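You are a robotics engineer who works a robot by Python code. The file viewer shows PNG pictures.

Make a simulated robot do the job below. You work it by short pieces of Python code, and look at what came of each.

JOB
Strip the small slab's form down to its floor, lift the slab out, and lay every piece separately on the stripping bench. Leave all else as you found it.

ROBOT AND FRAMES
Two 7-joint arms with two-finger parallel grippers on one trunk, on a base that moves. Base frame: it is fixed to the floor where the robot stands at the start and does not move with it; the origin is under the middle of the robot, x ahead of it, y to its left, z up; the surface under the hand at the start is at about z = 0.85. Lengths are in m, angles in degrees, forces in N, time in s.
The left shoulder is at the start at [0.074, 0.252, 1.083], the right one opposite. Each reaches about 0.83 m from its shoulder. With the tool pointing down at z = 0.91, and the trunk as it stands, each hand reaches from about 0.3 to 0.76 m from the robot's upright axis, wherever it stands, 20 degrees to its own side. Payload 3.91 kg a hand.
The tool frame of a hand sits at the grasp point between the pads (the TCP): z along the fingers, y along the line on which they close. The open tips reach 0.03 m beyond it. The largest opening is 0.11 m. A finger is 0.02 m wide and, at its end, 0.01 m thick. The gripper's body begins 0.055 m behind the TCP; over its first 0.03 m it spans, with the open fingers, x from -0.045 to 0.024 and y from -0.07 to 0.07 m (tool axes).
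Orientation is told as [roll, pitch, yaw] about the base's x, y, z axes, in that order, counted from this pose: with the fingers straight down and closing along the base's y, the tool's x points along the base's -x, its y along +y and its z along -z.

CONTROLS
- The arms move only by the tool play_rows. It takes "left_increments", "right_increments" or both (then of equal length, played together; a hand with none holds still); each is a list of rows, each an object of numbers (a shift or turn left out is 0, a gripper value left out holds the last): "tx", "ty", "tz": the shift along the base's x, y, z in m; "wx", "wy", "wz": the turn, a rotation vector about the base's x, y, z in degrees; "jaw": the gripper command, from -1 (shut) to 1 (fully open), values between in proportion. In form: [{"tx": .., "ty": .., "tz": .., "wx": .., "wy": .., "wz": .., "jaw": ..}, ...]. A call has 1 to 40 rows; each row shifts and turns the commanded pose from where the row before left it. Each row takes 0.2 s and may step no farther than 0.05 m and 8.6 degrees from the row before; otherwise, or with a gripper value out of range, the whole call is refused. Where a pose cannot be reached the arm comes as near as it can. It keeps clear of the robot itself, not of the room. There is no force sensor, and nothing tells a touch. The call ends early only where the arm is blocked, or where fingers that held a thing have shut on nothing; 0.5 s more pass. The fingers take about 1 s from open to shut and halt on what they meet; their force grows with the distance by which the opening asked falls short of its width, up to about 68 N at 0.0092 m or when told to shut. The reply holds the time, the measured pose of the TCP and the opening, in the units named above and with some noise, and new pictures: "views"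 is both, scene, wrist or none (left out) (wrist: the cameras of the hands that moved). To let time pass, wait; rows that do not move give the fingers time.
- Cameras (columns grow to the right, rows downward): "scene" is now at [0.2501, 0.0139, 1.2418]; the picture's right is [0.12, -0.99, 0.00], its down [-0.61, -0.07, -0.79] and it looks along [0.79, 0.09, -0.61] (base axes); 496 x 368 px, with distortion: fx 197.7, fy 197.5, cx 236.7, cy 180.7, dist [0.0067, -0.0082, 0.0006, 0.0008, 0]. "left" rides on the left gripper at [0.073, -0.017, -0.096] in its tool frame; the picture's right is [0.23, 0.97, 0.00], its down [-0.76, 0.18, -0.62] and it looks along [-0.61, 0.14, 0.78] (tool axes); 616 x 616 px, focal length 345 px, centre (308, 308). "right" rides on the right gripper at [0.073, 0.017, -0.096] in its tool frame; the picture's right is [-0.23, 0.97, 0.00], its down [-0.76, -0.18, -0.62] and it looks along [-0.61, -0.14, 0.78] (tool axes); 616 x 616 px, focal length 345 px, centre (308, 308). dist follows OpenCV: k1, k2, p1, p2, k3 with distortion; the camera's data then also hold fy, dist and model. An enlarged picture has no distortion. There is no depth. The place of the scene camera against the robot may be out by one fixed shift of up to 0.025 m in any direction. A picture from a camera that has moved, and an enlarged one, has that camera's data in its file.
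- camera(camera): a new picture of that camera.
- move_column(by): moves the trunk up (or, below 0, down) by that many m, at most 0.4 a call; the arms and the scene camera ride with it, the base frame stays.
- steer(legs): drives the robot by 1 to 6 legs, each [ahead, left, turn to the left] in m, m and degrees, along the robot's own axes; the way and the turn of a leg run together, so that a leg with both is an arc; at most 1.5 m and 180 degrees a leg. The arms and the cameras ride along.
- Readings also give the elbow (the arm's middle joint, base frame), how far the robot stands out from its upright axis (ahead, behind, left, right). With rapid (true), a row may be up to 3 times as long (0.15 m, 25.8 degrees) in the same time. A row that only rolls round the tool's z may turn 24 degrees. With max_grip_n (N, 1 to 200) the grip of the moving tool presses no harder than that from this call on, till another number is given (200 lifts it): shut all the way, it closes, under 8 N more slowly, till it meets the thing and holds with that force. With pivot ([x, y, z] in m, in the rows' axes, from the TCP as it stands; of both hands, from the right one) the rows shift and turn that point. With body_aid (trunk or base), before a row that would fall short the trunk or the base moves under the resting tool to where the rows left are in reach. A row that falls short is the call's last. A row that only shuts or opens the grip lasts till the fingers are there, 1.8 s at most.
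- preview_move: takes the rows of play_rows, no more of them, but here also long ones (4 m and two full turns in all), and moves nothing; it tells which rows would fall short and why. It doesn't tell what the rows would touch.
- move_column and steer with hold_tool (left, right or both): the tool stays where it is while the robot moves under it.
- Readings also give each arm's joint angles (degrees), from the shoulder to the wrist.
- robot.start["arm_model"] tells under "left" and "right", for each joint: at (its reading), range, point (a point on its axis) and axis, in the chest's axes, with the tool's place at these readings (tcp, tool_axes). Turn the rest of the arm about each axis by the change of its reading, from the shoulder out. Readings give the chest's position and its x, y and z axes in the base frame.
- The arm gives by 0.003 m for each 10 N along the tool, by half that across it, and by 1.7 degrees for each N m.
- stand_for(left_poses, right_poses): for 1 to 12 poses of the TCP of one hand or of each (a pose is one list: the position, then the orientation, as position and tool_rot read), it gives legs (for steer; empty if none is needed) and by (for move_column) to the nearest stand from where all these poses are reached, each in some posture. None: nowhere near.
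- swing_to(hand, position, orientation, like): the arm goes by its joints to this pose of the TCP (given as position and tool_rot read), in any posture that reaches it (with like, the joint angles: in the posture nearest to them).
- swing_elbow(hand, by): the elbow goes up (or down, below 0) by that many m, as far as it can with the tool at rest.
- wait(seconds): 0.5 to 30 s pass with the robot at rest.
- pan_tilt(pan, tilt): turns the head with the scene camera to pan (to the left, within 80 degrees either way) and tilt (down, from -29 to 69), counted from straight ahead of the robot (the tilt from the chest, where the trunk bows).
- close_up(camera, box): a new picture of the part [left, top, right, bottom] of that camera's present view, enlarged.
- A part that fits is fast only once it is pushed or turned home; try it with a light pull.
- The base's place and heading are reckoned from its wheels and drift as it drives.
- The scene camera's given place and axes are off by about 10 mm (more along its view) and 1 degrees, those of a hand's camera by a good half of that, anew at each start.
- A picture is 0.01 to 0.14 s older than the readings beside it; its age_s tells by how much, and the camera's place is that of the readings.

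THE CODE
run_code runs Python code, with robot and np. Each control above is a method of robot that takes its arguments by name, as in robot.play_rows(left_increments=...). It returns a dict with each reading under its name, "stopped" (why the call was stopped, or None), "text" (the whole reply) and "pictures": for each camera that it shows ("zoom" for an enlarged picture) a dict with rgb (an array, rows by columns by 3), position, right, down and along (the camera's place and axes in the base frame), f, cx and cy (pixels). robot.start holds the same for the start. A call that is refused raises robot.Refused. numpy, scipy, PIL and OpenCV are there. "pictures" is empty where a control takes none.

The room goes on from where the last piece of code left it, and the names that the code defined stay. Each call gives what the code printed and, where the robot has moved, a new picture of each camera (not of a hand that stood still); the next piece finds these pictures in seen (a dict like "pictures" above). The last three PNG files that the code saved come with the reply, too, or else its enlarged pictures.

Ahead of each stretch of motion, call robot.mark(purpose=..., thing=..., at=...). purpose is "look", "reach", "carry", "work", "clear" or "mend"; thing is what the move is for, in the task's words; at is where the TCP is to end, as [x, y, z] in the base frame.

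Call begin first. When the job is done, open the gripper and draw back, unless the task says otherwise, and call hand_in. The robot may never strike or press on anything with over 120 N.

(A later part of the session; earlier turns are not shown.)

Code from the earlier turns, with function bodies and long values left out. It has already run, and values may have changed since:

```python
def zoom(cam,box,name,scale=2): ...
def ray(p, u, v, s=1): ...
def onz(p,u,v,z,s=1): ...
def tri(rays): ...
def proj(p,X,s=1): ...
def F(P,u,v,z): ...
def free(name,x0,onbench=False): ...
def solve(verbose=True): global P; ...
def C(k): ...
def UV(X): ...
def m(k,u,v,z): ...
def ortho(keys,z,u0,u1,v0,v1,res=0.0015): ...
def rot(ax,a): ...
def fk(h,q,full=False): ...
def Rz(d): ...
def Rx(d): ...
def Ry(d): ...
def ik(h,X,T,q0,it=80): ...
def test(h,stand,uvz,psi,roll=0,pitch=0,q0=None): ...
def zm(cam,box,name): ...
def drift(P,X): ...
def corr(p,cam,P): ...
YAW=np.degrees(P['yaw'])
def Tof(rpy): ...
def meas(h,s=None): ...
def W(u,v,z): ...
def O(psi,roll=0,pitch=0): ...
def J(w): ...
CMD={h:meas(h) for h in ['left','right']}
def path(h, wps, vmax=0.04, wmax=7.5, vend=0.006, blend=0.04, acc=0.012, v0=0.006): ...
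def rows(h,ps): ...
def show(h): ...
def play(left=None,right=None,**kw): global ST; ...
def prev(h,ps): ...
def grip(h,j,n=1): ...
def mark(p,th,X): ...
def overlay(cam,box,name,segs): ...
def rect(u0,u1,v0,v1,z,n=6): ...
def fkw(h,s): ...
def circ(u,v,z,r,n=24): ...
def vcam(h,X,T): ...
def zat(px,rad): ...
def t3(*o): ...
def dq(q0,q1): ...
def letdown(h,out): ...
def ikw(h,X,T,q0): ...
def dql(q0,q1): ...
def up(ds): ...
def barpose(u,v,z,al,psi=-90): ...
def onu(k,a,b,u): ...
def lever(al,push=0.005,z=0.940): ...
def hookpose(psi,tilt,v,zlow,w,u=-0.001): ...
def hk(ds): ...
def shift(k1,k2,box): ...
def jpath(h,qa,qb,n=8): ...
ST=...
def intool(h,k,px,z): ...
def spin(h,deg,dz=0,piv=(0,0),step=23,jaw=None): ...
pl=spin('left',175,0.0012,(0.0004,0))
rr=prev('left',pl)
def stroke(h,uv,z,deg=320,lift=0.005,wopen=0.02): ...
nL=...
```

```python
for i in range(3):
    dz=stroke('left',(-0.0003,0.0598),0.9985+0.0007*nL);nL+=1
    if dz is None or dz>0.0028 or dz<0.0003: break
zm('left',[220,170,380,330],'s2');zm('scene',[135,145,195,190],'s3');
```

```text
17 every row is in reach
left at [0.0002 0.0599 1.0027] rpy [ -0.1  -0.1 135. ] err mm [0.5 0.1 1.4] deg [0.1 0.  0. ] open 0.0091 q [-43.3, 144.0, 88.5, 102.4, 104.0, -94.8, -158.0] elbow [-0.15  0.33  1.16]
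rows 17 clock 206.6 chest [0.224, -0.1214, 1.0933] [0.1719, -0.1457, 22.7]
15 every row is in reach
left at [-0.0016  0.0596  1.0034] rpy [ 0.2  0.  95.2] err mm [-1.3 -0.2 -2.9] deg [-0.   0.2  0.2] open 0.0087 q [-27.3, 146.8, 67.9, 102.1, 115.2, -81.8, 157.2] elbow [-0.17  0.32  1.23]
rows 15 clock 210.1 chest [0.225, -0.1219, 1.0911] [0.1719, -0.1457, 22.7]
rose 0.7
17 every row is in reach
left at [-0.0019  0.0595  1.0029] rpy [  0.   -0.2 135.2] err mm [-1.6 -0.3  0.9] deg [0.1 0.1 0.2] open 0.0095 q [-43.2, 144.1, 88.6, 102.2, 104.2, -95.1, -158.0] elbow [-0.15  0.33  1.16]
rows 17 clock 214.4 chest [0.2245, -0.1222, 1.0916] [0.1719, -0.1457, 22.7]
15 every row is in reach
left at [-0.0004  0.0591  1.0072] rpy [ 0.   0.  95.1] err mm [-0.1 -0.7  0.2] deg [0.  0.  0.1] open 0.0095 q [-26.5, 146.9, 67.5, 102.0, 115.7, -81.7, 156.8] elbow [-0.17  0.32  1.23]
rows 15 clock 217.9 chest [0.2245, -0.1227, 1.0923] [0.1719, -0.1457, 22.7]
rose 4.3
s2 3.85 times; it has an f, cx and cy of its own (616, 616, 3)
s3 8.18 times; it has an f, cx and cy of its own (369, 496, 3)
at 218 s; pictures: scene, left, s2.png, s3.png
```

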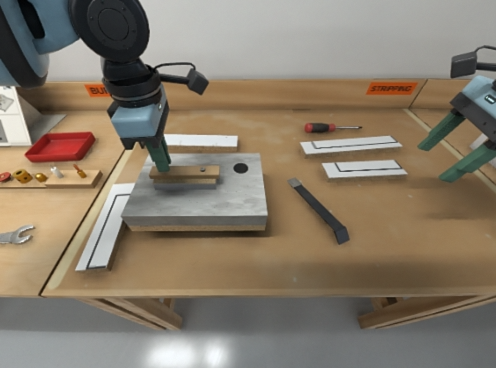

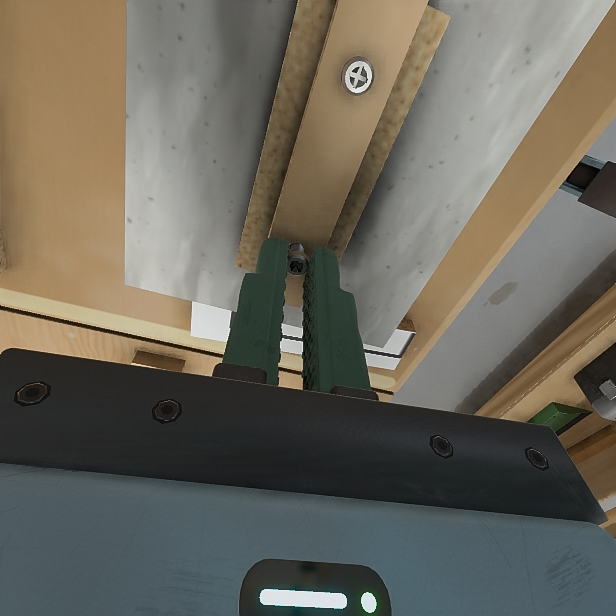

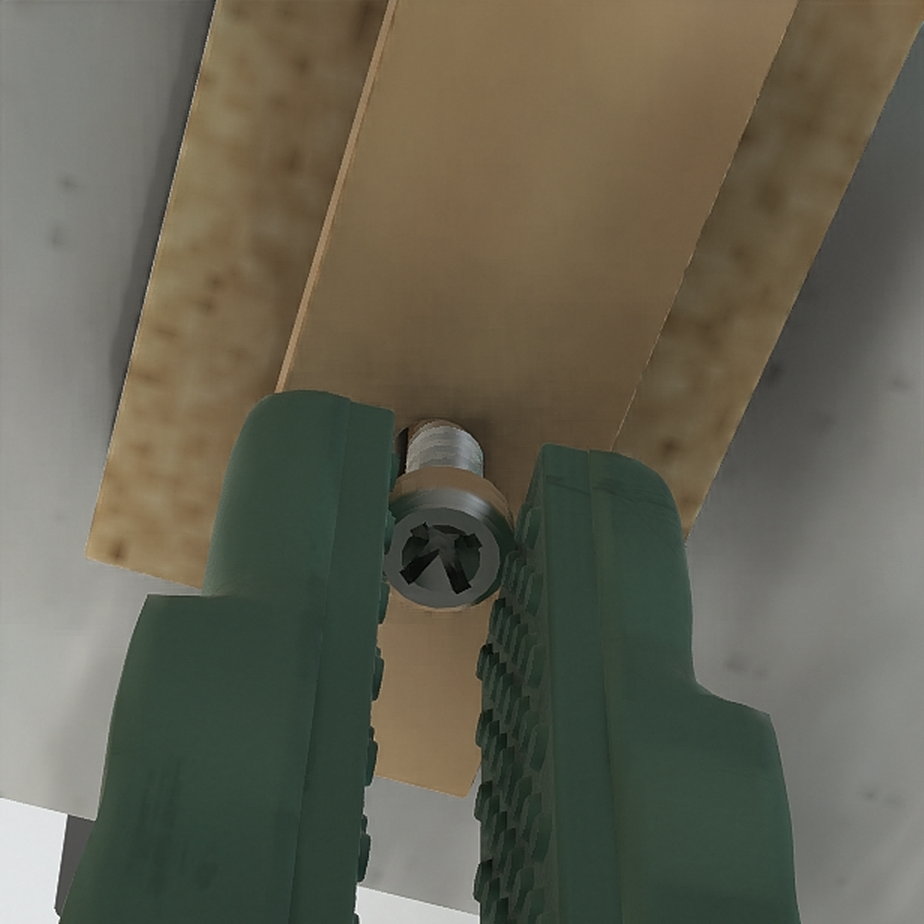

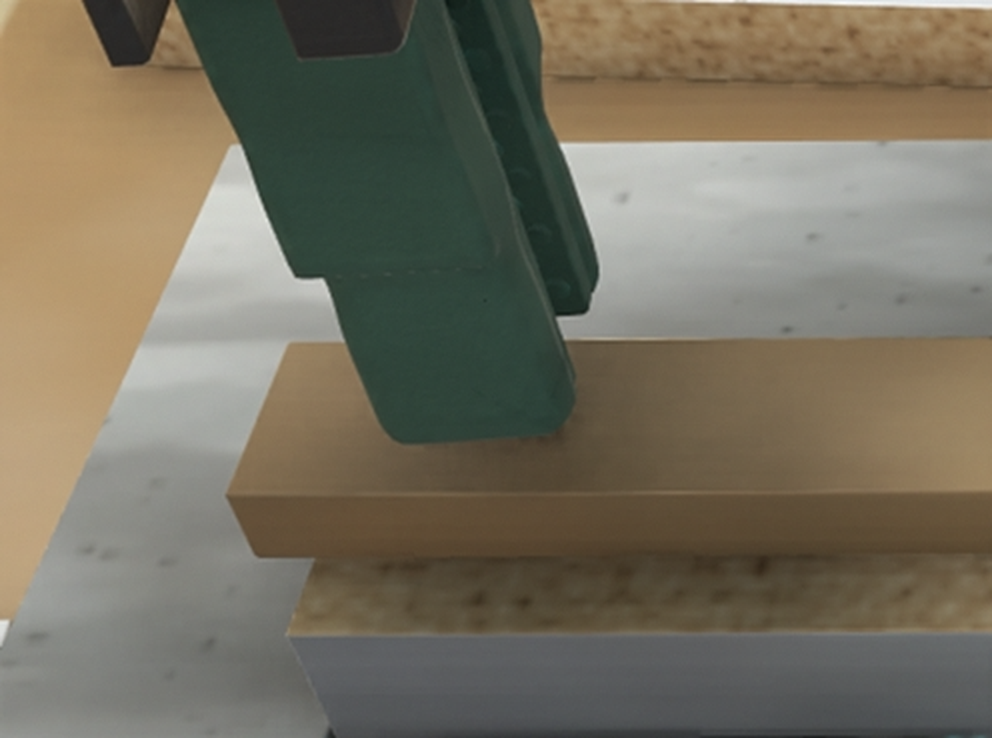

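```python
X,T=CMD['left']
pl=path('left',[(X+[0,0,0.03],None,None)],vmax=0.012)
rr=prev('left',pl)
mark('carry',"block-out's screw",X+[0,0,0.03])
if 'every row' in rr['text']: play(left=pl)
zm('left',[200,100,420,320],'s2');zm('scene',[120,120,210,190],'s3');
prev('left',path('left',[(X+[0,0,0.08],None,None)],vmax=0.012));
```

```text
3 every row is in reach
left at [-0.0024  0.0609  1.0397] rpy [ 0.  -0.1 94.9] err mm [-2.1  1.1  2.7] deg [ 0.1  0.  -0.1] open 0.0095 q [-25.7, 146.7, 71.2, 99.8, 117.1, -86.5, 156.0] elbow [-0.17  0.32  1.24]
rows 3 clock 218.9 chest [0.2246, -0.1226, 1.0923] [0.1719, -0.1457, 22.7]
s2 2.80 times; it has an f, cx and cy of its own (616, 616, 3)
s3 5.26 times; it has an f, cx and cy of its own (369, 496, 3)
5 every row is in reach
at 219 s; pictures: scene, left, s2.png, s3.png
```

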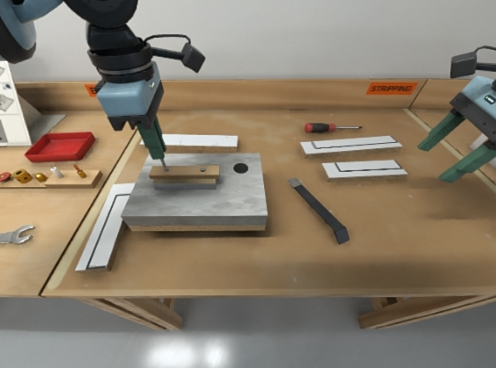

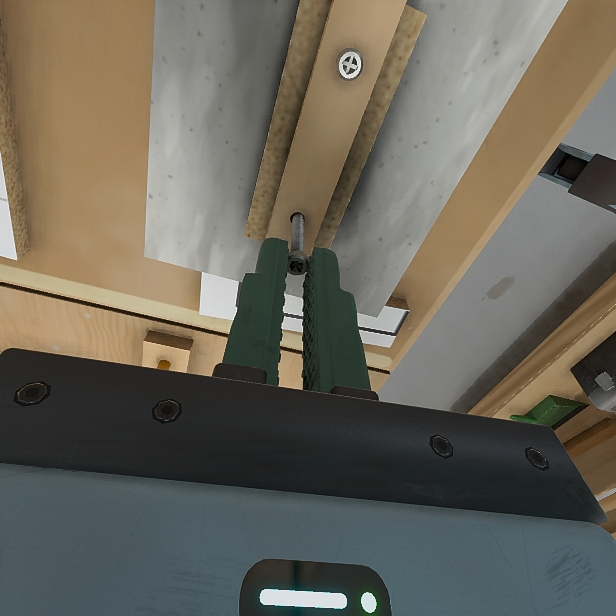

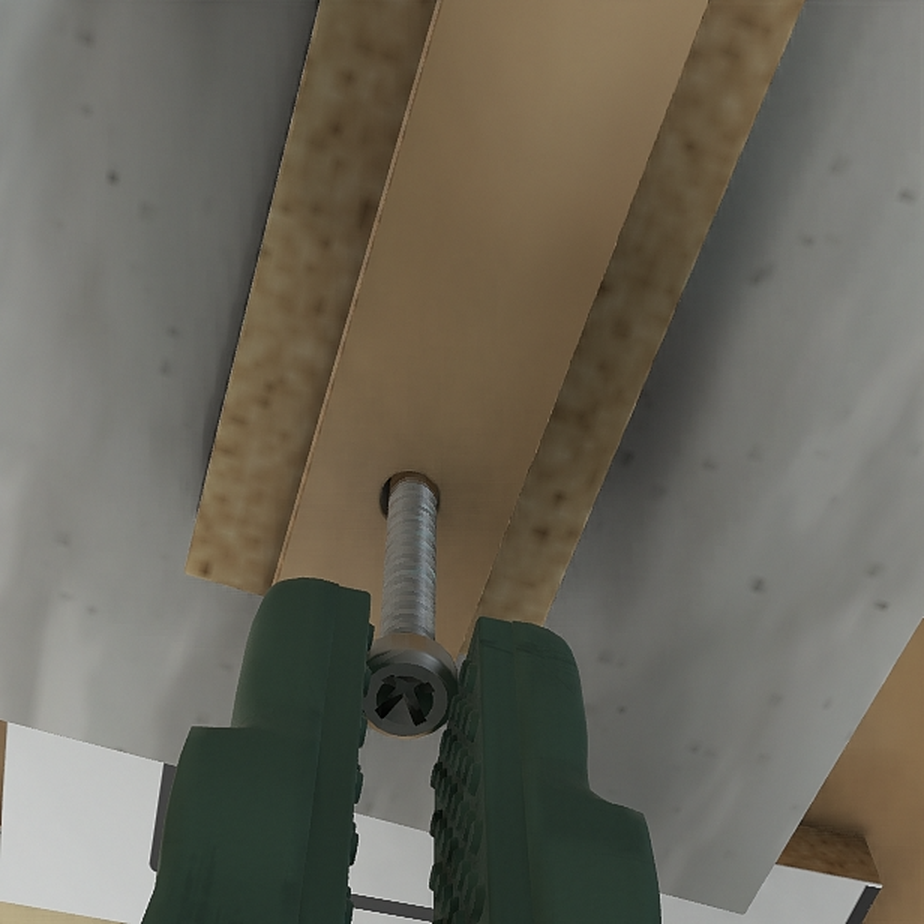

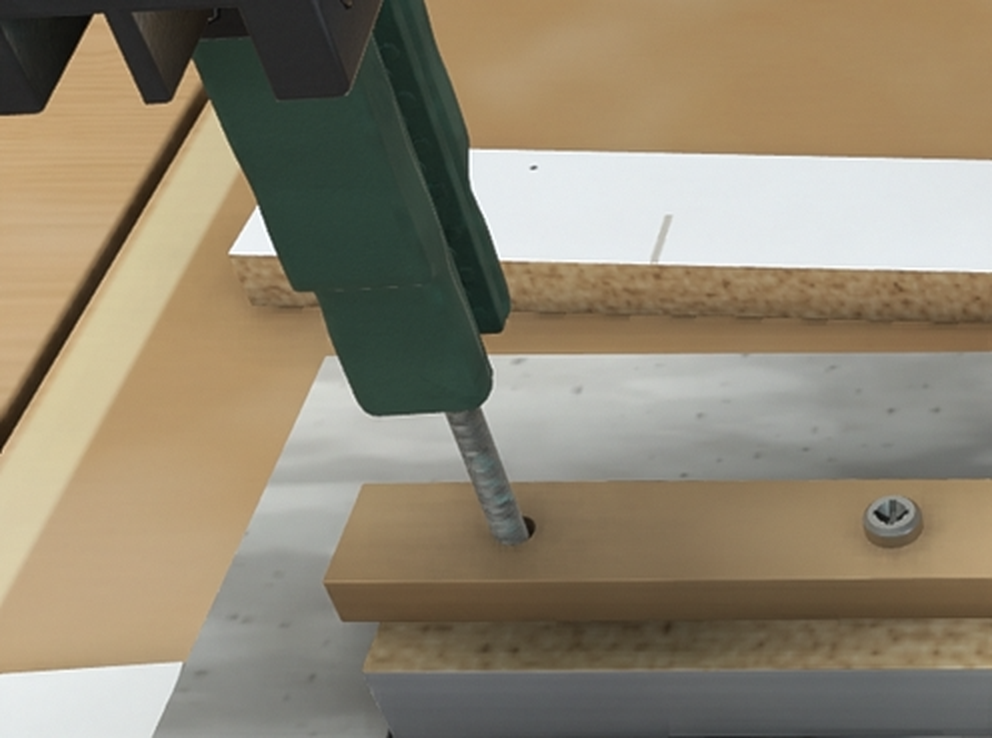

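```python
X,T=CMD['left']
pl=path('left',[(X+[0,0,0.06]+Rz(YAW)@[0.001,-0.0005,0],None,None),(W(0.14,0.165,1.06),O(90,0,22),None),(W(0.143,0.168,0.975),O(90,0,25),None)],vmax=0.03,blend=0.015,acc=0.006)
rr=prev('left',pl);print(np.array([UV(x) for x,t,j in pl[:7]]))
mark('carry',"block-out's screw",W(0.143,0.2,0.885))
if 'every row' in rr['text']: play(left=pl)
zm('left',[200,100,420,320],'s2');zm('scene',[110,100,200,170],'s3');
```

```text
16 every row is in reach
[[-0.0002  0.0597  1.0453]
 [ 0.0001  0.0596  1.0589]
 [ 0.0004  0.0595  1.0779]
 [ 0.0059  0.0633  1.094 ]
 [ 0.0266  0.0789  1.0901]
 [ 0.0486  0.0956  1.0843]
 [ 0.0706  0.1123  1.0784]]
left at [0.1435 0.166  0.9778] rpy [ 0.  24.9 89.9] err mm [ 0.5 -2.   2.8] deg [ 0.1 -0.  -0.1] open 0.0095 q [-49.9, 141.1, 85.3, 62.8, 118.7, -84.0, 113.4] elbow [-0.15  0.34  1.12]
rows 16 clock 222.5 chest [0.2246, -0.1226, 1.0923] [0.1719, -0.1457, 22.7]
s2 2.80 times; it has an f, cx and cy of its own (616, 616, 3)
s3 5.26 times; it has an f, cx and cy of its own (369, 496, 3)
at 223 s; pictures: scene, left, s2.png, s3.png
```

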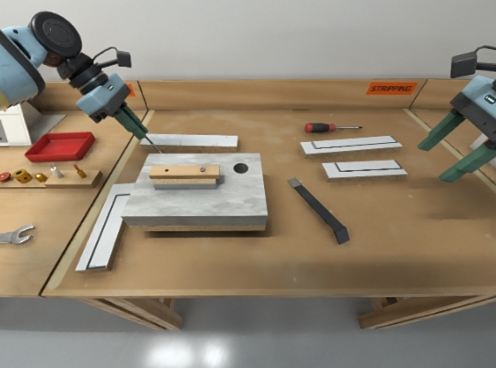

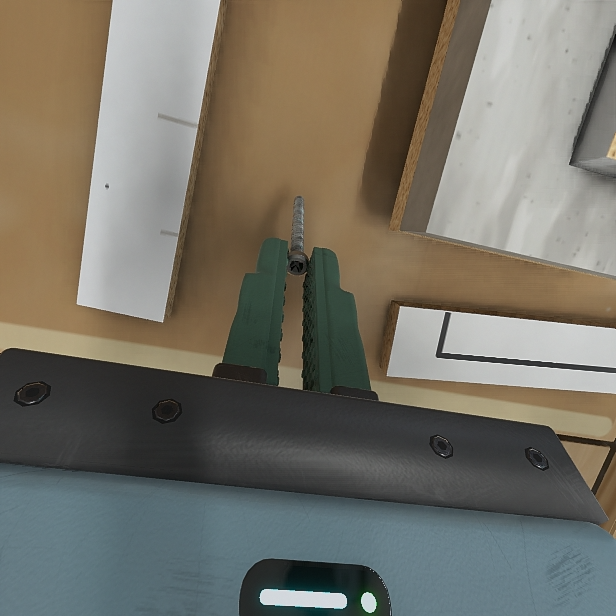

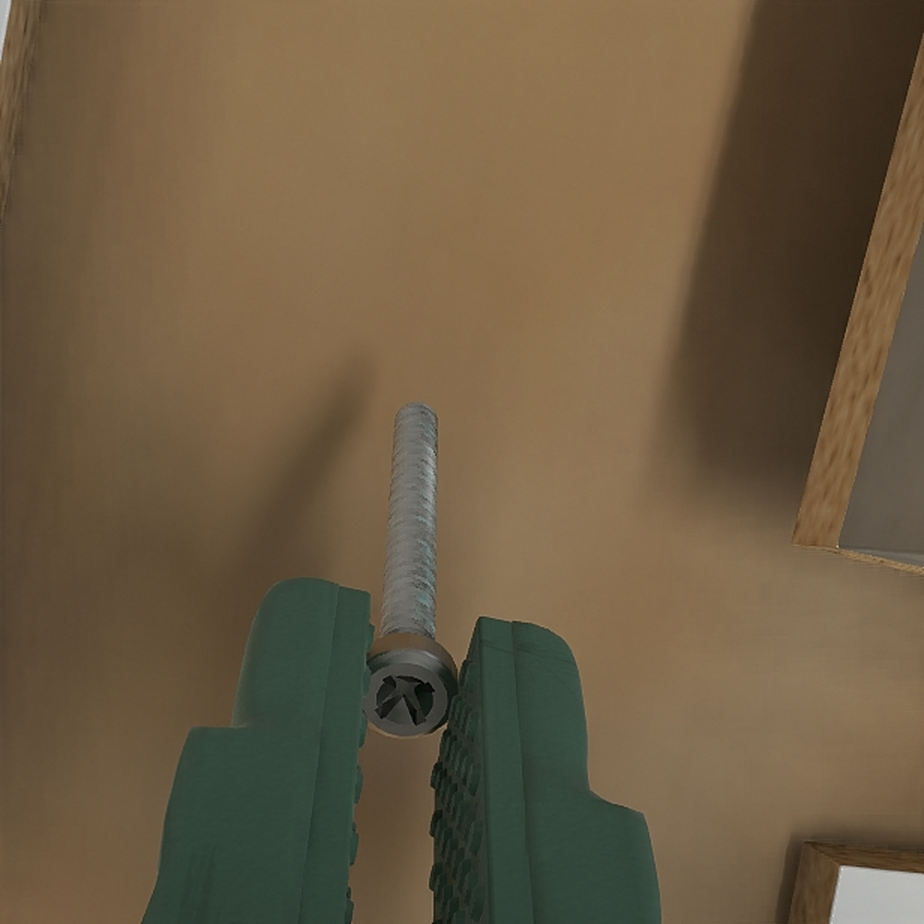

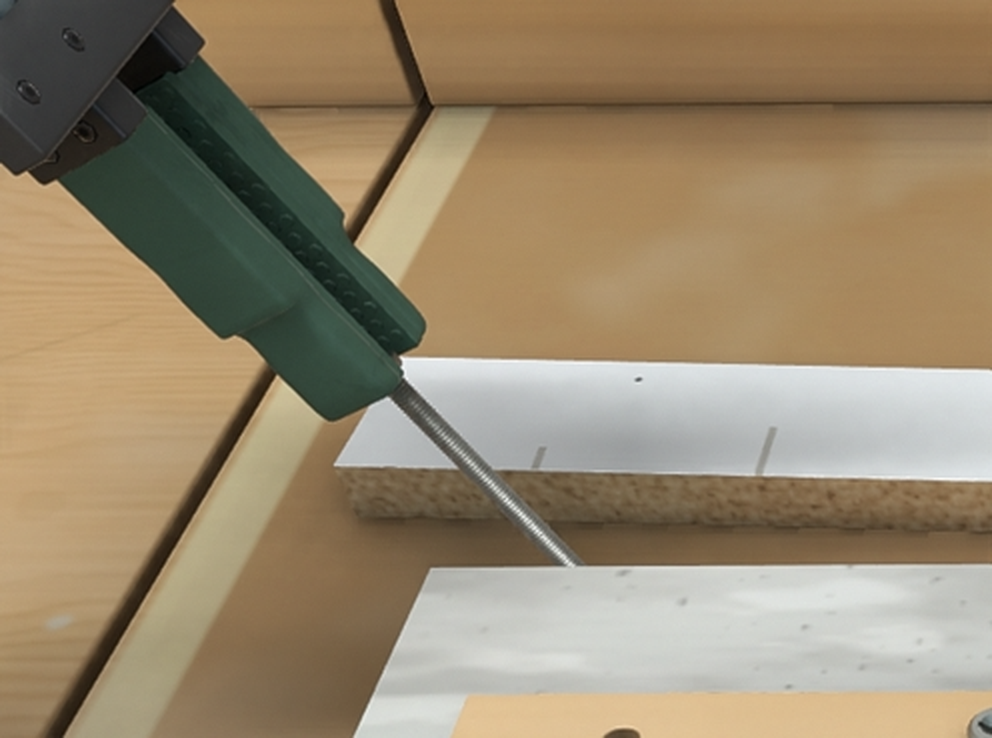

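```python
for z in [0.09,0.095,0.1,0.105]: print(intool('left','s2',(415,403),z))
def screwlay(u,vtip,psi,sgn,L=0.070,p0=25,p1=8):
    # head goes toward sgn*v; pitch sign follows psi
    ps=[];s=sgn*np.sign(np.sin(np.radians(psi)))
    for f in np.linspace(0,1,7):
        a=np.radians(p0+(88.5-p0)*f);T=O(psi,0,s*(p0+(p1-p0)*f))
        head=W(u,vtip+sgn*L*np.sin(a),0.85+0.003*np.sin(a)+L*np.cos(a)-0.002*(1-f))
        ps.append((head-T[:,2]*0.029,T,None))
    return ps
pl=path('left',screwlay(0.143,0.125,90,1),vmax=0.012,wmax=5,vend=0.004,blend=0.004)
rr=prev('left',pl)
if 'every row' in rr['text']: play(left=pl,max_grip_n=20)
zm('left',[130,0,470,340],'s2');
```

```text
[ 0.0047 -0.0016  0.09  ]
[ 0.0029 -0.0013  0.095 ]
[ 0.0011 -0.001   0.1   ]
[-0.0007 -0.0006  0.105 ]
10 every row is in reach
left at [0.1428 0.1984 0.8849] rpy [ 0.   8.1 90.1] err mm [-0.2 -0.6  1.4] deg [-0.1 -0.   0.1] open 0.0097 q [-53.0, 142.4, 77.1, 65.6, 105.5, -79.9, 116.0] elbow [-0.14  0.34  1.1 ]
rows 10 clock 224.9 chest [0.2244, -0.1223, 1.092] [0.1719, -0.1457, 22.7]
s2 1.81 times; it has an f, cx and cy of its own (616, 616, 3)
at 225 s; pictures: scene, left, s2.png
```

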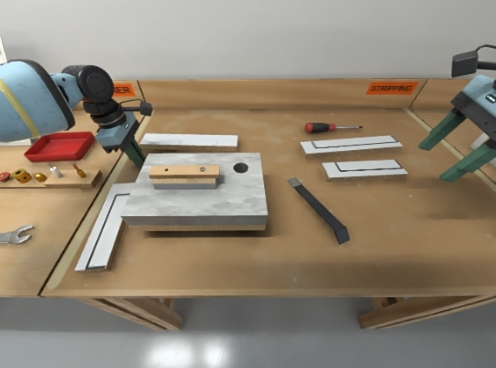

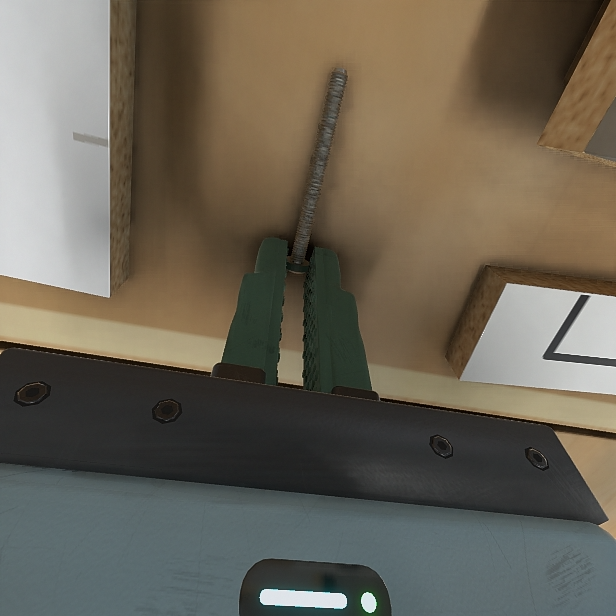

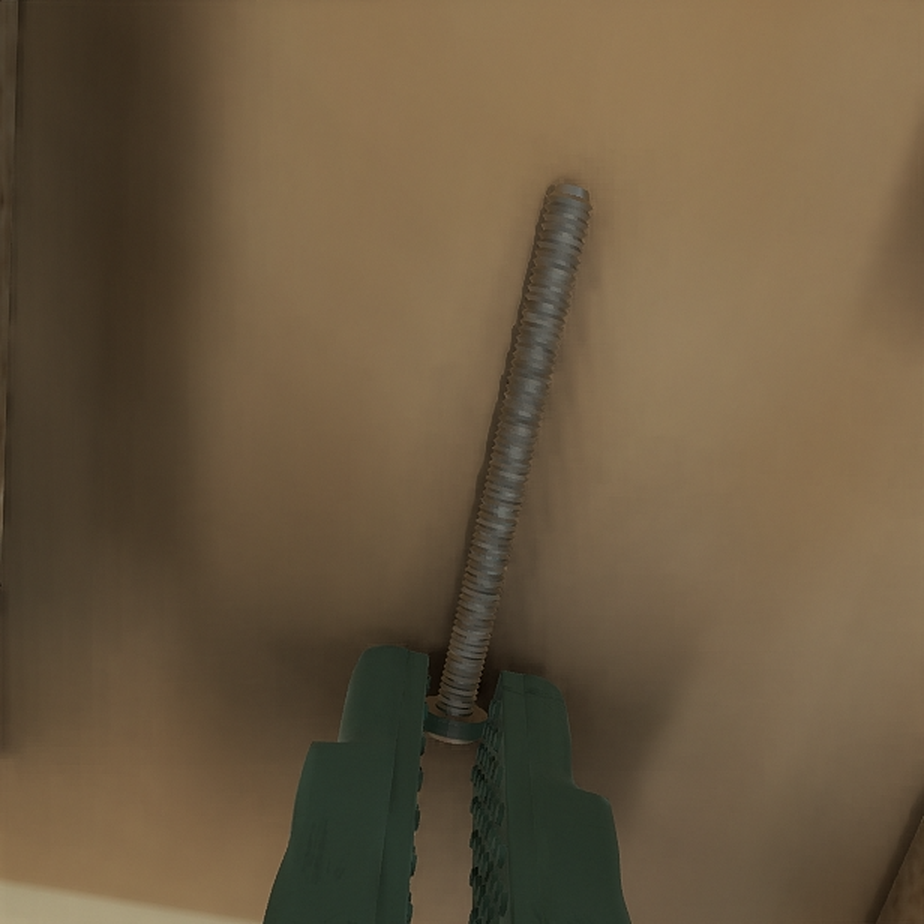

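```python
mark('clear',"block-out's screw",W(0.12,0.21,1.0))
play(left=grip('left',J(0.03)))
play(left=path('left',[(W(0.143,0.2,0.94),None,None),(W(0.12,0.21,1.0),O(80,0,5),J(0.05))],vmax=0.03,blend=0.02),max_grip_n=200)
zm('left',[130,0,470,340],'s2')
mark('mend',"pry bar",W(-0.0225,-0.2095,0.8835))
pr_=path('right',[(W(-0.0235,-0.2645,0.96),O(-156.7),J(0.046)),(W(-0.0235,-0.2645,0.9),None,None)],blend=0.03)
rr=prev('right',pr_)
if 'every row' in rr['text']: play(right=pr_)
zm('right',[130,20,490,380],'b1');
```

```text
left at [0.1428 0.1986 0.8848] rpy [ 0.   8.1 90.1] err mm [-0.2 -0.5  1.3] deg [-0.1 -0.   0.1] open 0.0298 q [-53.0, 142.4, 77.1, 65.6, 105.5, -79.9, 116.0] elbow [-0.14  0.34  1.1 ]
rows 1 clock 225.4 chest [0.2243, -0.1222, 1.092] [0.1719, -0.1457, 22.7]
left at [0.1185 0.2115 1.0018] rpy [-0.1  4.9 80.2] err mm [-1.5  1.5  1.8] deg [ 0.1 -0.1  0.3] open 0.0502 q [-42.1, 140.2, 79.5, 69.2, 106.5, -93.3, 109.3] elbow [-0.16  0.35  1.16]
rows 7 clock 227.3 chest [0.2238, -0.1217, 1.0928] [0.1719, -0.1457, 22.7]
s2 1.81 times; it has an f, cx and cy of its own (616, 616, 3)
13 every row is in reach
right at [-0.0245 -0.2627  0.8977] rpy [  -0.2   -0.1 -156.9] err mm [-1.   1.8 -2.3] deg [ 0.1  0.2 -0.2] open 0.0476 q [121.9, 41.1, -89.8, 111.7, -89.0, 90.3, 47.4] elbow [-0.15 -0.54  1.08]
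rows 13 clock 230.3 chest [0.2238, -0.1215, 1.0909] [0.1719, -0.1457, 22.7]
b1 1.71 times; it has an f, cx and cy of its own (616, 616, 3)
at 230 s; pictures: scene, right, left, s2.png, b1.png
```

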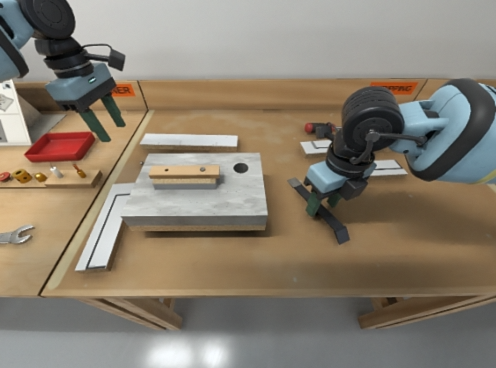

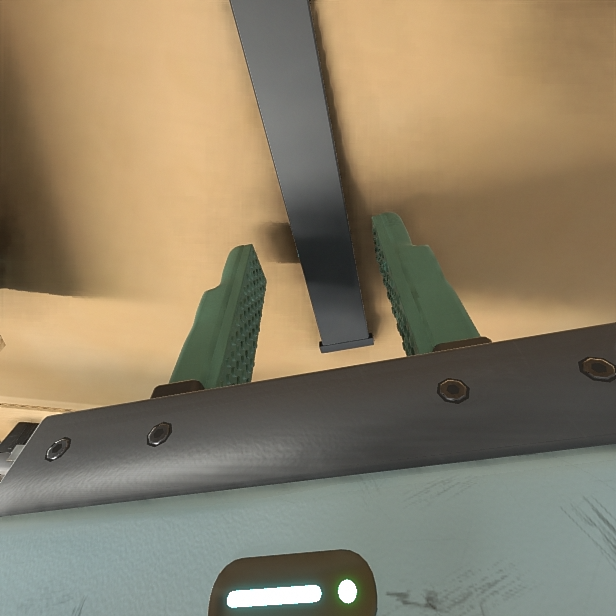

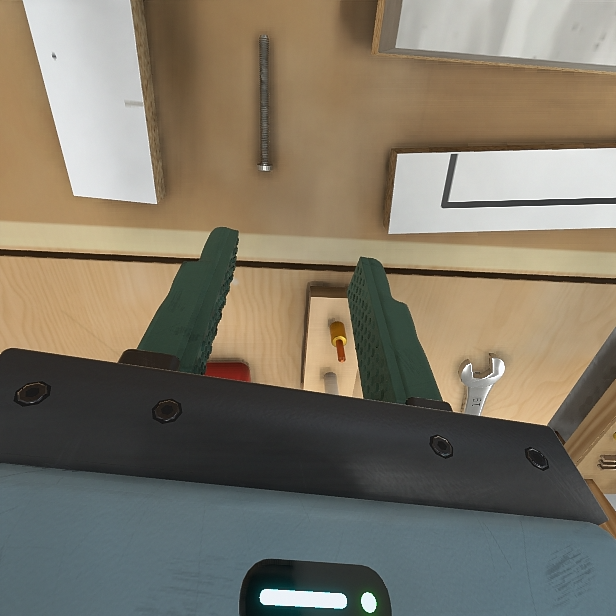

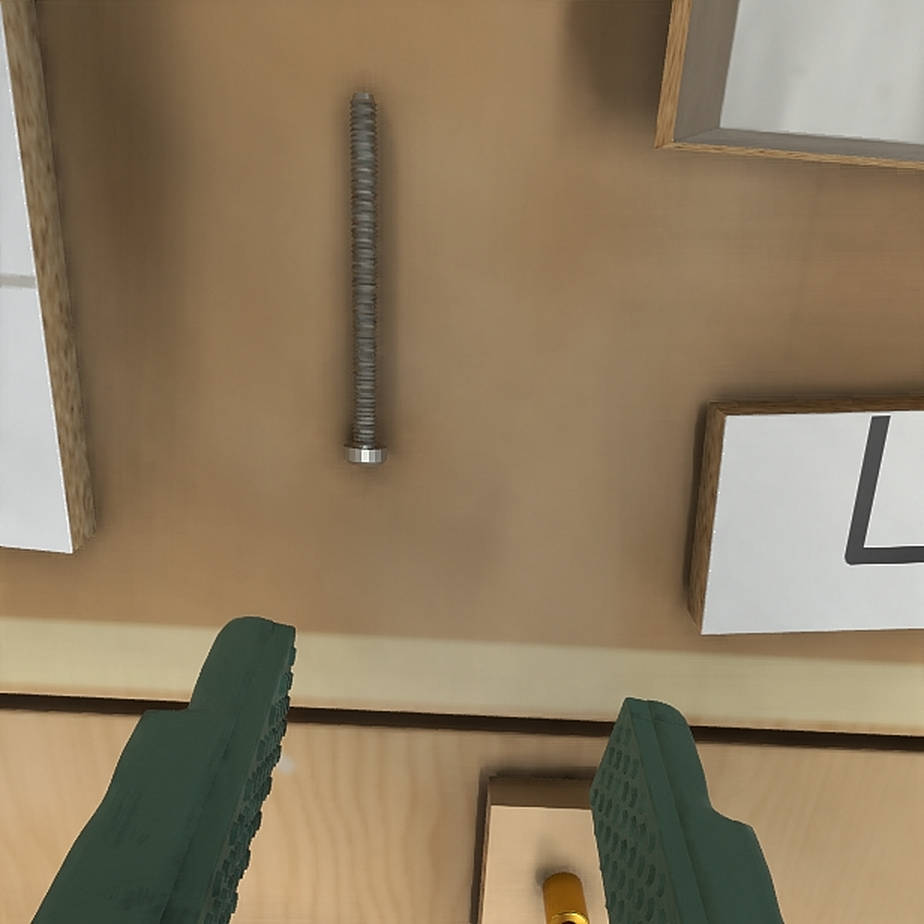

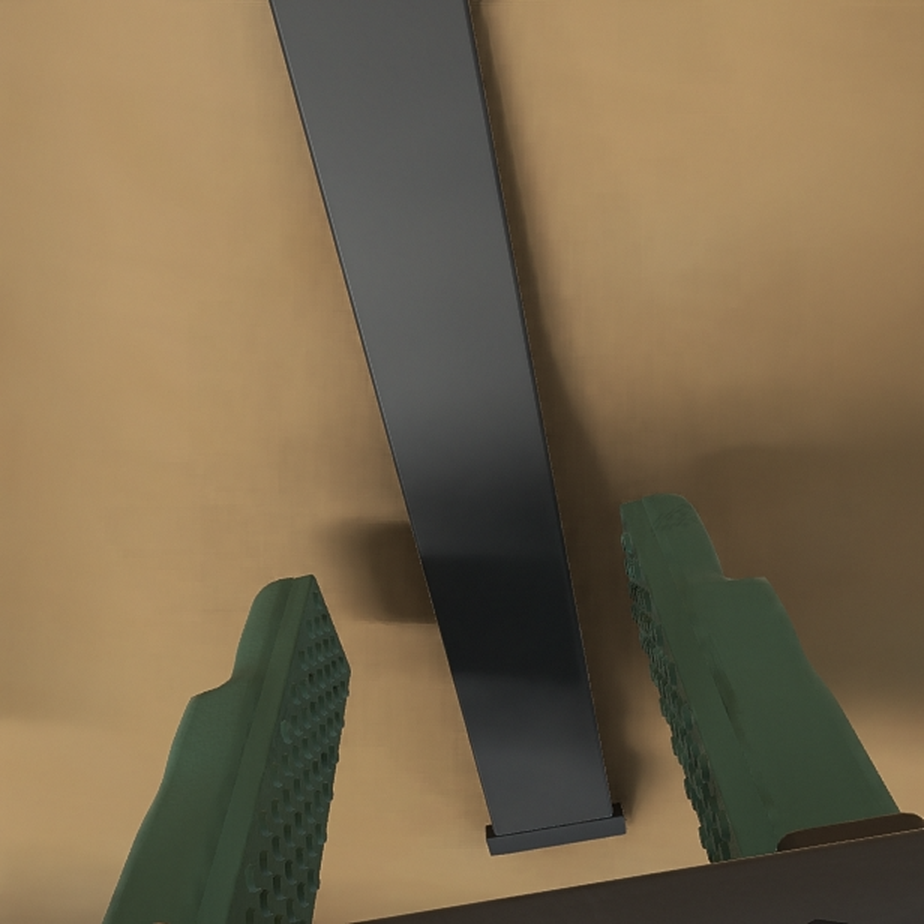

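```python
Xg_=W(-0.022,-0.268,0.885)
ok=play(right=path('right',[(Xg_,O(-155.5),None)],vmax=0.01)+[(Xg_,O(-155.5),-1)],max_grip_n=200)
if ok and ST['right_opening']>0.02:
    ok=play(right=path('right',[(W(-0.022,-0.262,0.90),O(-158),None),(W(-0.0225,-0.214,0.90),O(-178),None),(W(-0.0225,-0.2105,0.885),O(-179.5),None)],vmax=0.025,blend=0.008,vend=0.004))
    play(right=grip('right',J(0.046)))
    mark('reach',"block-out's second screw",W(0,-0.0105,0.996))
    pr_=path('right',[(W(-0.0225,-0.2105,1.025),O(-190),None),(W(-0.0005,-0.012,1.03),O(-262),J(0.02)),(W(-0.0005,-0.012,1.006),None,None)],blend=0.03)
    rr=prev('right',pr_)
    if 'every row' in rr['text']: play(right=pr_)
    zm('right',[240,170,400,330],'s2');zm('scene',[250,160,370,260],'b2')
```

```text
right at [-0.0233 -0.2672  0.8844] rpy [  -0.2    0.2 -155.8] err mm [-1.3  0.8 -0.6] deg [ 0.3 -0.1 -0.3] open 0.023 q [121.3, 41.7, -91.7, 111.7, -90.3, 88.3, 45.7] elbow [-0.16 -0.55  1.08]
rows 3 clock 231.7 chest [0.2237, -0.1215, 1.0912] [0.1719, -0.1457, 22.7]
right at [-0.0227 -0.2099  0.8843] rpy [   0.1    0.3 -179.6] err mm [-0.2  0.6 -0.7] deg [-0.1 -0.3 -0.1] open 0.023 q [120.9, 32.4, -91.2, 108.3, -90.7, 88.8, 75.3] elbow [-0.13 -0.5   1.08]
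rows 6 clock 233.4 chest [0.2238, -0.1215, 1.0912] [0.1719, -0.1457, 22.7]
right at [-0.0224 -0.2098  0.8842] rpy [   0.    -0.1 -179.4] err mm [ 0.1  0.7 -0.8] deg [-0.   0.1  0.1] open 0.046 q [120.8, 32.3, -91.1, 107.9, -90.4, 88.9, 75.0] elbow [-0.13 -0.5   1.08]
rows 1 clock 233.9 chest [0.2237, -0.1215, 1.0912] [0.1719, -0.1457, 22.7]
17 every row is in reach
right at [-0.0019 -0.0105  1.0066] rpy [ 0.1 -0.1 97.7] err mm [-1.4  1.5  0.6] deg [ 0.1  0.1 -0.3] open 0.02 q [136.1, -2.7, -90.4, 72.6, -75.1, 93.4, 157.8] elbow [-0.11 -0.3   1.17]
rows 17 clock 237.7 chest [0.2241, -0.1225, 1.0927] [0.1719, -0.1457, 22.7]
s2 3.85 times; it has an f, cx and cy of its own (616, 616, 3)
b2 3.69 times; it has an f, cx and cy of its own (369, 496, 3)
at 238 s; pictures: scene, right, s2.png, b2.png
```

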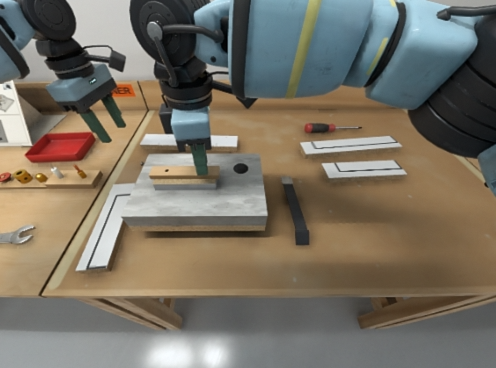

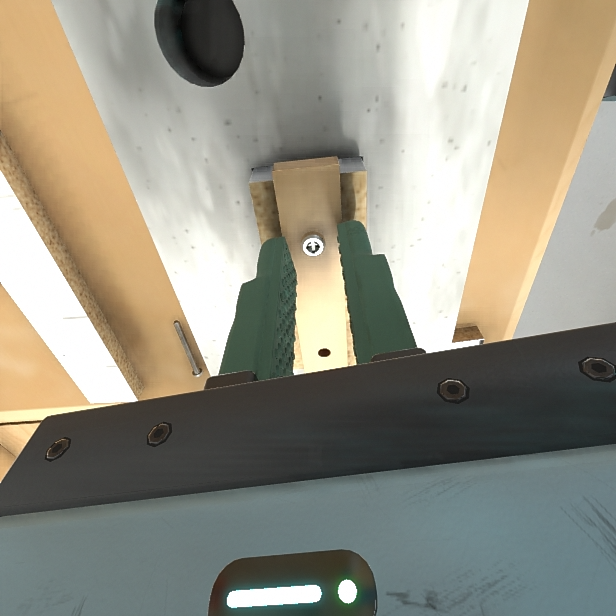

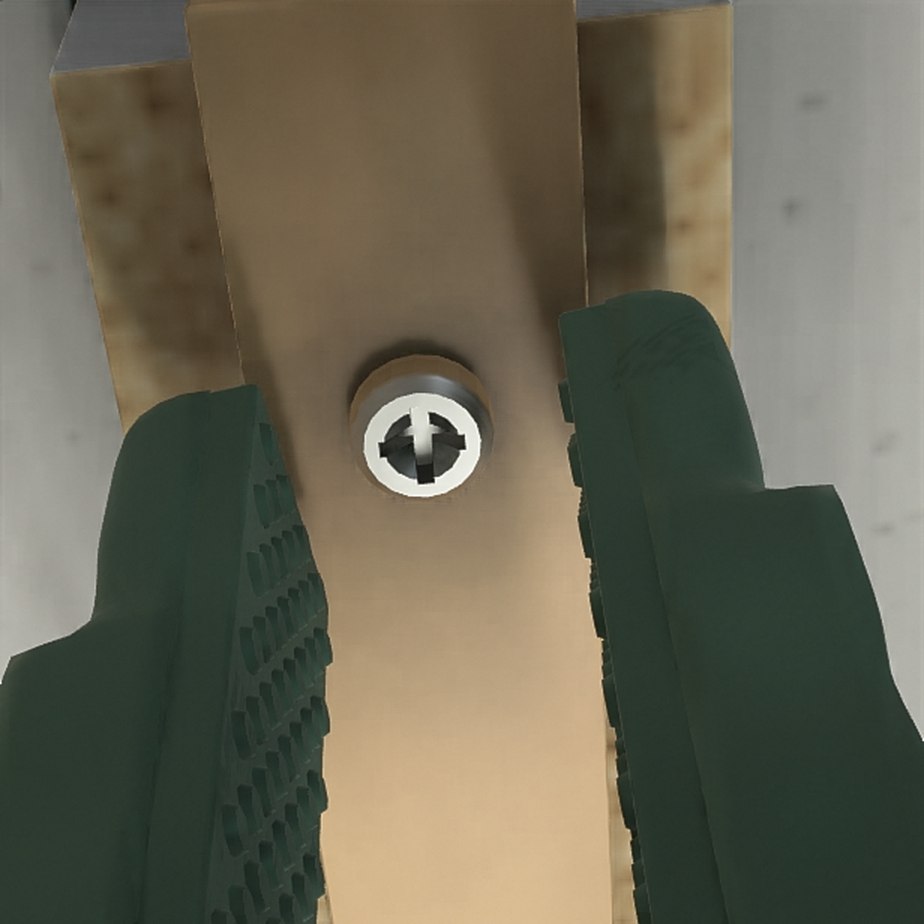

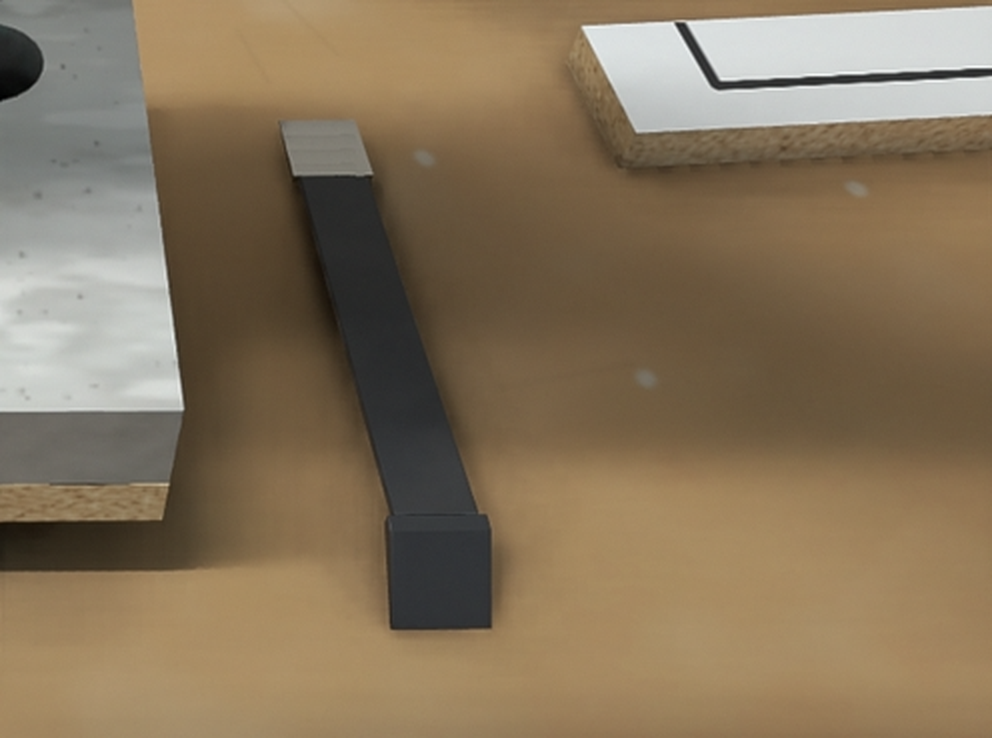

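```python
c_=[intool('right','s2',p,0.03) for p in [(257,385),(560,314),(328,605)]];s_=intool('right','s2',(423,445),0.0355)
bias=np.array([(c_[0][0]+c_[2][0])/2,(c_[0][1]+c_[1][1])/2,0]);print(c_,s_,bias)
X,T=meas('right');SR=UV(X+T@(s_-bias));print(SR)
SRuv=(SR[0]+0.0005,SR[1]-0.0007)
Xs_=W(*SRuv,0.9955)
ok=play(right=path('right',[(Xs_,O(-265),None)],vmax=0.006,vend=0.003)+[(Xs_,O(-265),-1)])
zR=ST['right_position'][2]
zm('right',[240,170,400,330],'s1')
mark('work',"block-out's second screw",Xs_)
pr_=spin('right',322,zR-0.9955+0.002)
rr=prev('right',pr_)
if 'every row' in rr['text'] and 0.007<ST['right_opening']<0.012: play(right=pr_)
zm('right',[240,170,400,330],'s2');
```

```text
[array([ 0.0094, -0.0105,  0.03  ]), array([0.0096, 0.011 , 0.03  ]), array([-0.0095, -0.0103,  0.03  ])] [-0.001  -0.0009  0.0355] [-0.0001  0.0002  0.    ]
[-0.001  -0.0094  0.9711]
right at [-0.0015 -0.0105  0.9971] rpy [-0.3  0.  94.7] err mm [-1.  -0.5  1.6] deg [ 0.  -0.3 -0.3] open 0.0093 q [135.6, -2.9, -91.1, 72.8, -75.7, 92.5, 161.1] elbow [-0.1  -0.3   1.17]
rows 3 clock 238.7 chest [0.2239, -0.1228, 1.0927] [0.172, -0.1457, 22.7]
s1 3.85 times; it has an f, cx and cy of its own (616, 616, 3)
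15 every row is in reach
right at [-0.0016 -0.0097  1.0001] rpy [-0.1  0.  56.5] err mm [-1.1  0.3  1. ] deg [-0.1 -0.1 -0.5] open 0.0093 q [127.3, -3.7, -79.3, 72.5, -87.1, 101.7, -159.6] elbow [-0.1  -0.3   1.13]
rows 15 clock 242.2 chest [0.2242, -0.1227, 1.0927] [0.1719, -0.1457, 22.7]
s2 3.85 times; it has an f, cx and cy of its own (616, 616, 3)
at 242 s; pictures: scene, right, s1.png, s2.png
```

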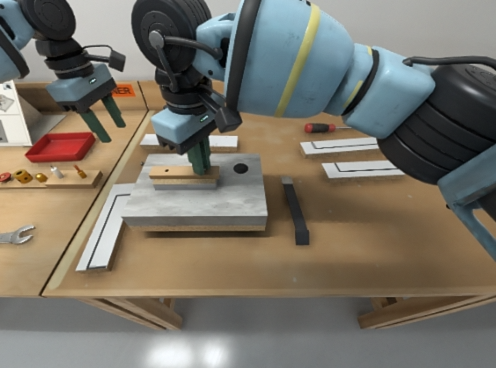

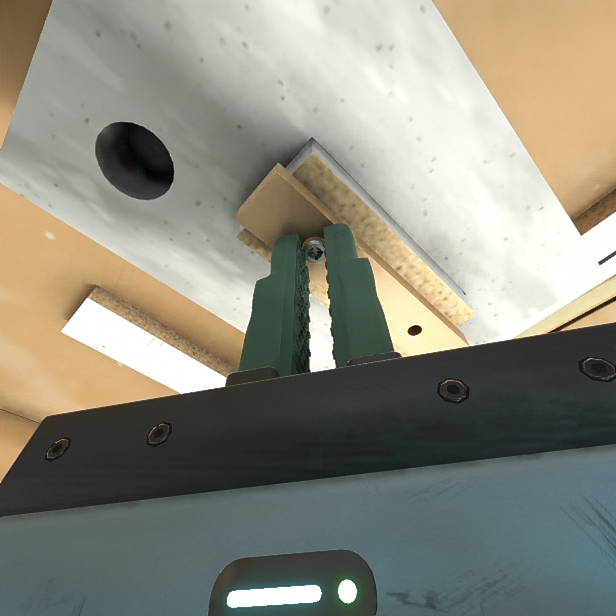

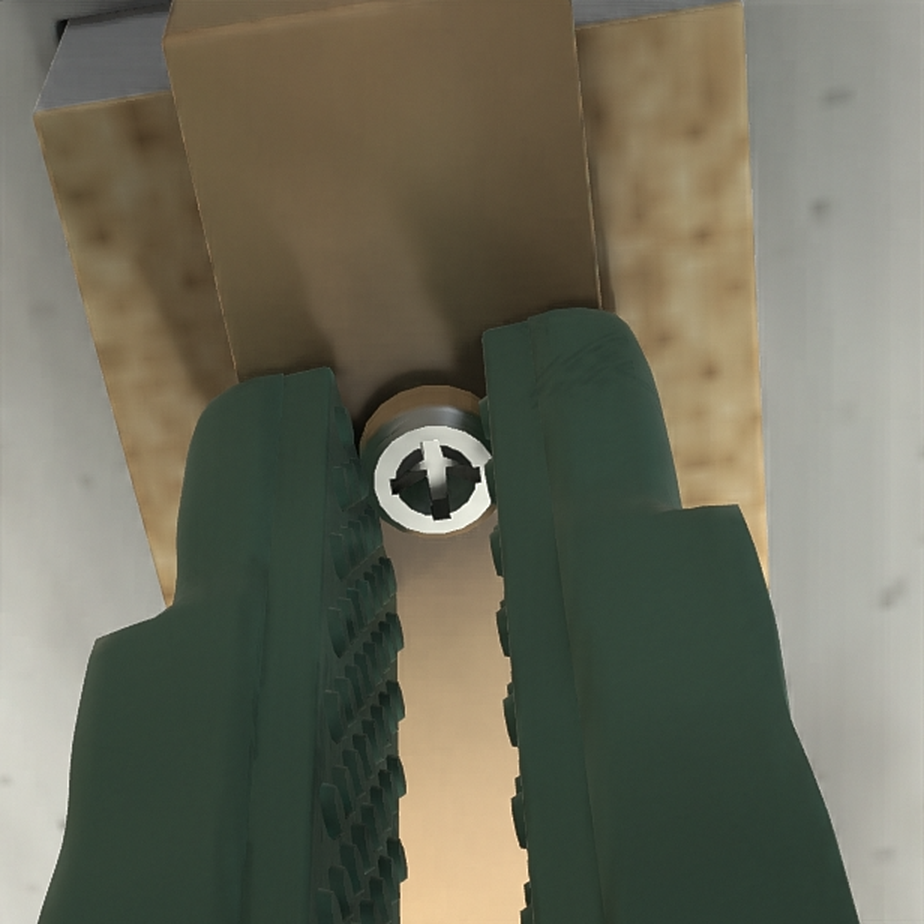

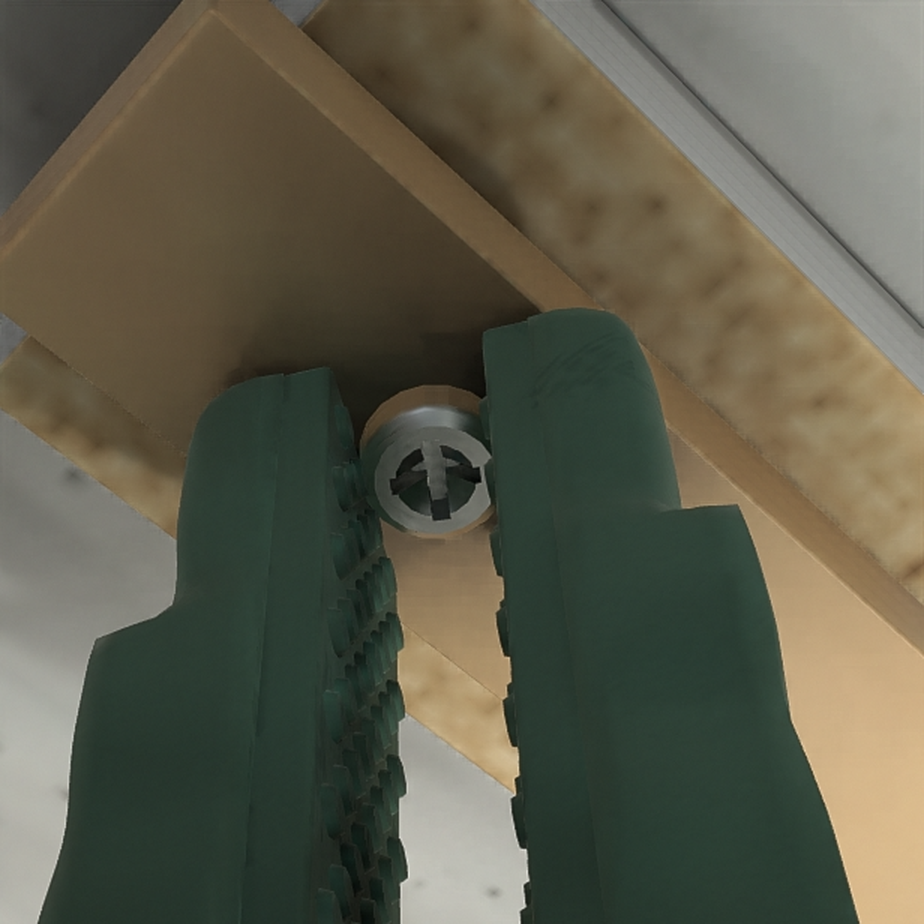

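```python
SRuv=(-0.001,-0.0101)
for n in range(1,8):
    last=n>=5
    dz=stroke('right',SRuv,0.9968+0.0007*n,deg=324,lift=0.006 if last else 0.0014)
    if dz is None or (last and dz>0.0035): break
print('strokes',n)
zm('right',[240,170,400,330],'s2');zm('scene',[170,140,230,185],'s3');
```

```text
18 every row is in reach
right at [ 0.0002 -0.009   0.9981] rpy [-0.4  0.  92.8] err mm [1.2 1.1 0.6] deg [ 0.  -0.4 -0.2] open 0.0093 q [136.9, -3.1, -92.5, 72.7, -74.1, 91.5, 162.8] elbow [-0.11 -0.3   1.17]
rows 18 clock 246.7 chest [0.2234, -0.1222, 1.0919] [0.172, -0.1457, 22.7]
16 every row is in reach
right at [ 0.0006 -0.0097  0.9992] rpy [-0.2 -0.2 57.2] err mm [1.6 0.4 0.3] deg [ 0.1 -0.3  0.2] open 0.0093 q [127.6, -3.6, -79.4, 72.6, -87.0, 101.5, -160.1] elbow [-0.1  -0.29  1.13]
rows 16 clock 250.4 chest [0.2235, -0.122, 1.0919] [0.1719, -0.1457, 22.7]
rose 1.1
18 every row is in reach
right at [-0.0009 -0.0096  1.0002] rpy [-0.1  0.2 92.6] err mm [0.1 0.5 2. ] deg [-0.2 -0.1 -0.4] open 0.0091 q [136.5, -3.1, -91.9, 72.4, -74.5, 92.2, 162.9] elbow [-0.11 -0.3   1.17]
rows 18 clock 254.9 chest [0.2246, -0.1223, 1.0944] [0.172, -0.1457, 22.7]
16 every row is in reach
right at [-0.0013 -0.0094  1.0002] rpy [-0.3 -0.3 57. ] err mm [-0.3  0.7  0.6] deg [ 0.1 -0.4  0. ] open 0.0091 q [127.5, -3.6, -79.2, 72.8, -87.2, 101.6, -159.7] elbow [-0.1  -0.3   1.13]
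rows 16 clock 258.5 chest [0.2247, -0.1219, 1.0944] [0.1719, -0.1457, 22.7]
rose 0.0
18 every row is in reach
right at [-0.0004 -0.0085  1.0004] rpy [ 0.  -0.1 92.7] err mm [0.6 1.6 1.5] deg [ 0.1  0.  -0.3] open 0.009 q [136.4, -3.0, -91.7, 72.5, -74.5, 92.1, 162.8] elbow [-0.11 -0.3   1.17]
rows 18 clock 263.2 chest [0.2246, -0.1223, 1.0944] [0.172, -0.1457, 22.7]
16 every row is in reach
right at [-0.0001 -0.0087  1.0007] rpy [-0.2 -0.3 56.9] err mm [0.9 1.4 0.4] deg [ 0.1 -0.3 -0.1] open 0.009 q [127.5, -3.6, -79.1, 72.8, -87.1, 101.7, -159.8] elbow [-0.1  -0.3   1.13]
rows 16 clock 266.8 chest [0.2249, -0.1218, 1.0944] [0.1719, -0.1457, 22.7]
rose 0.3
18 every row is in reach
right at [-0.0017 -0.0089  1.0033] rpy [-0.3 -0.1 92.8] err mm [-0.7  1.2  3.7] deg [ 0.1 -0.3 -0.2] open 0.0089 q [136.7, -3.0, -91.5, 72.6, -74.6, 92.3, 162.8] elbow [-0.11 -0.3   1.17]
rows 18 clock 271.4 chest [0.2247, -0.1222, 1.0939] [0.172, -0.1457, 22.7]
16 every row is in reach
right at [-0.0001 -0.0097  1.0032] rpy [-0.2 -0.3 56.8] err mm [0.9 0.4 2.2] deg [ 0.1 -0.3 -0.2] open 0.0088 q [127.8, -3.7, -78.9, 72.5, -87.0, 102.0, -159.9] elbow [-0.1  -0.29  1.13]
rows 16 clock 275.0 chest [0.2249, -0.1219, 1.0939] [0.1719, -0.1457, 22.7]
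rose -0.1
18 every row is in reach
right at [-0.0019 -0.0083  1.0031] rpy [-0.3  0.  92.7] err mm [-0.9  1.8  2.8] deg [ 0.  -0.3 -0.3] open 0.0087 q [136.7, -3.0, -90.8, 72.4, -74.9, 93.1, 162.9] elbow [-0.1  -0.3   1.17]
rows 18 clock 279.5 chest [0.2242, -0.1218, 1.0903] [0.172, -0.1457, 22.7]
16 every row is in reach
right at [-0.0021 -0.0091  1.0085] rpy [-0.2 -0.2 57. ] err mm [-1.1  1.   2.2] deg [ 0.1 -0.3  0. ] open 0.0087 q [128.3, -4.0, -78.0, 72.2, -86.9, 103.0, -159.8] elbow [-0.1  -0.29  1.13]
rows 16 clock 283.1 chest [0.2241, -0.1219, 1.0903] [0.1719, -0.1457, 22.7]
rose 5.4
strokes 5
s2 3.85 times; it has an f, cx and cy of its own (616, 616, 3)
s3 8.19 times; it has an f, cx and cy of its own (369, 496, 3)
at 283 s; pictures: scene, right, s2.png, s3.png
```

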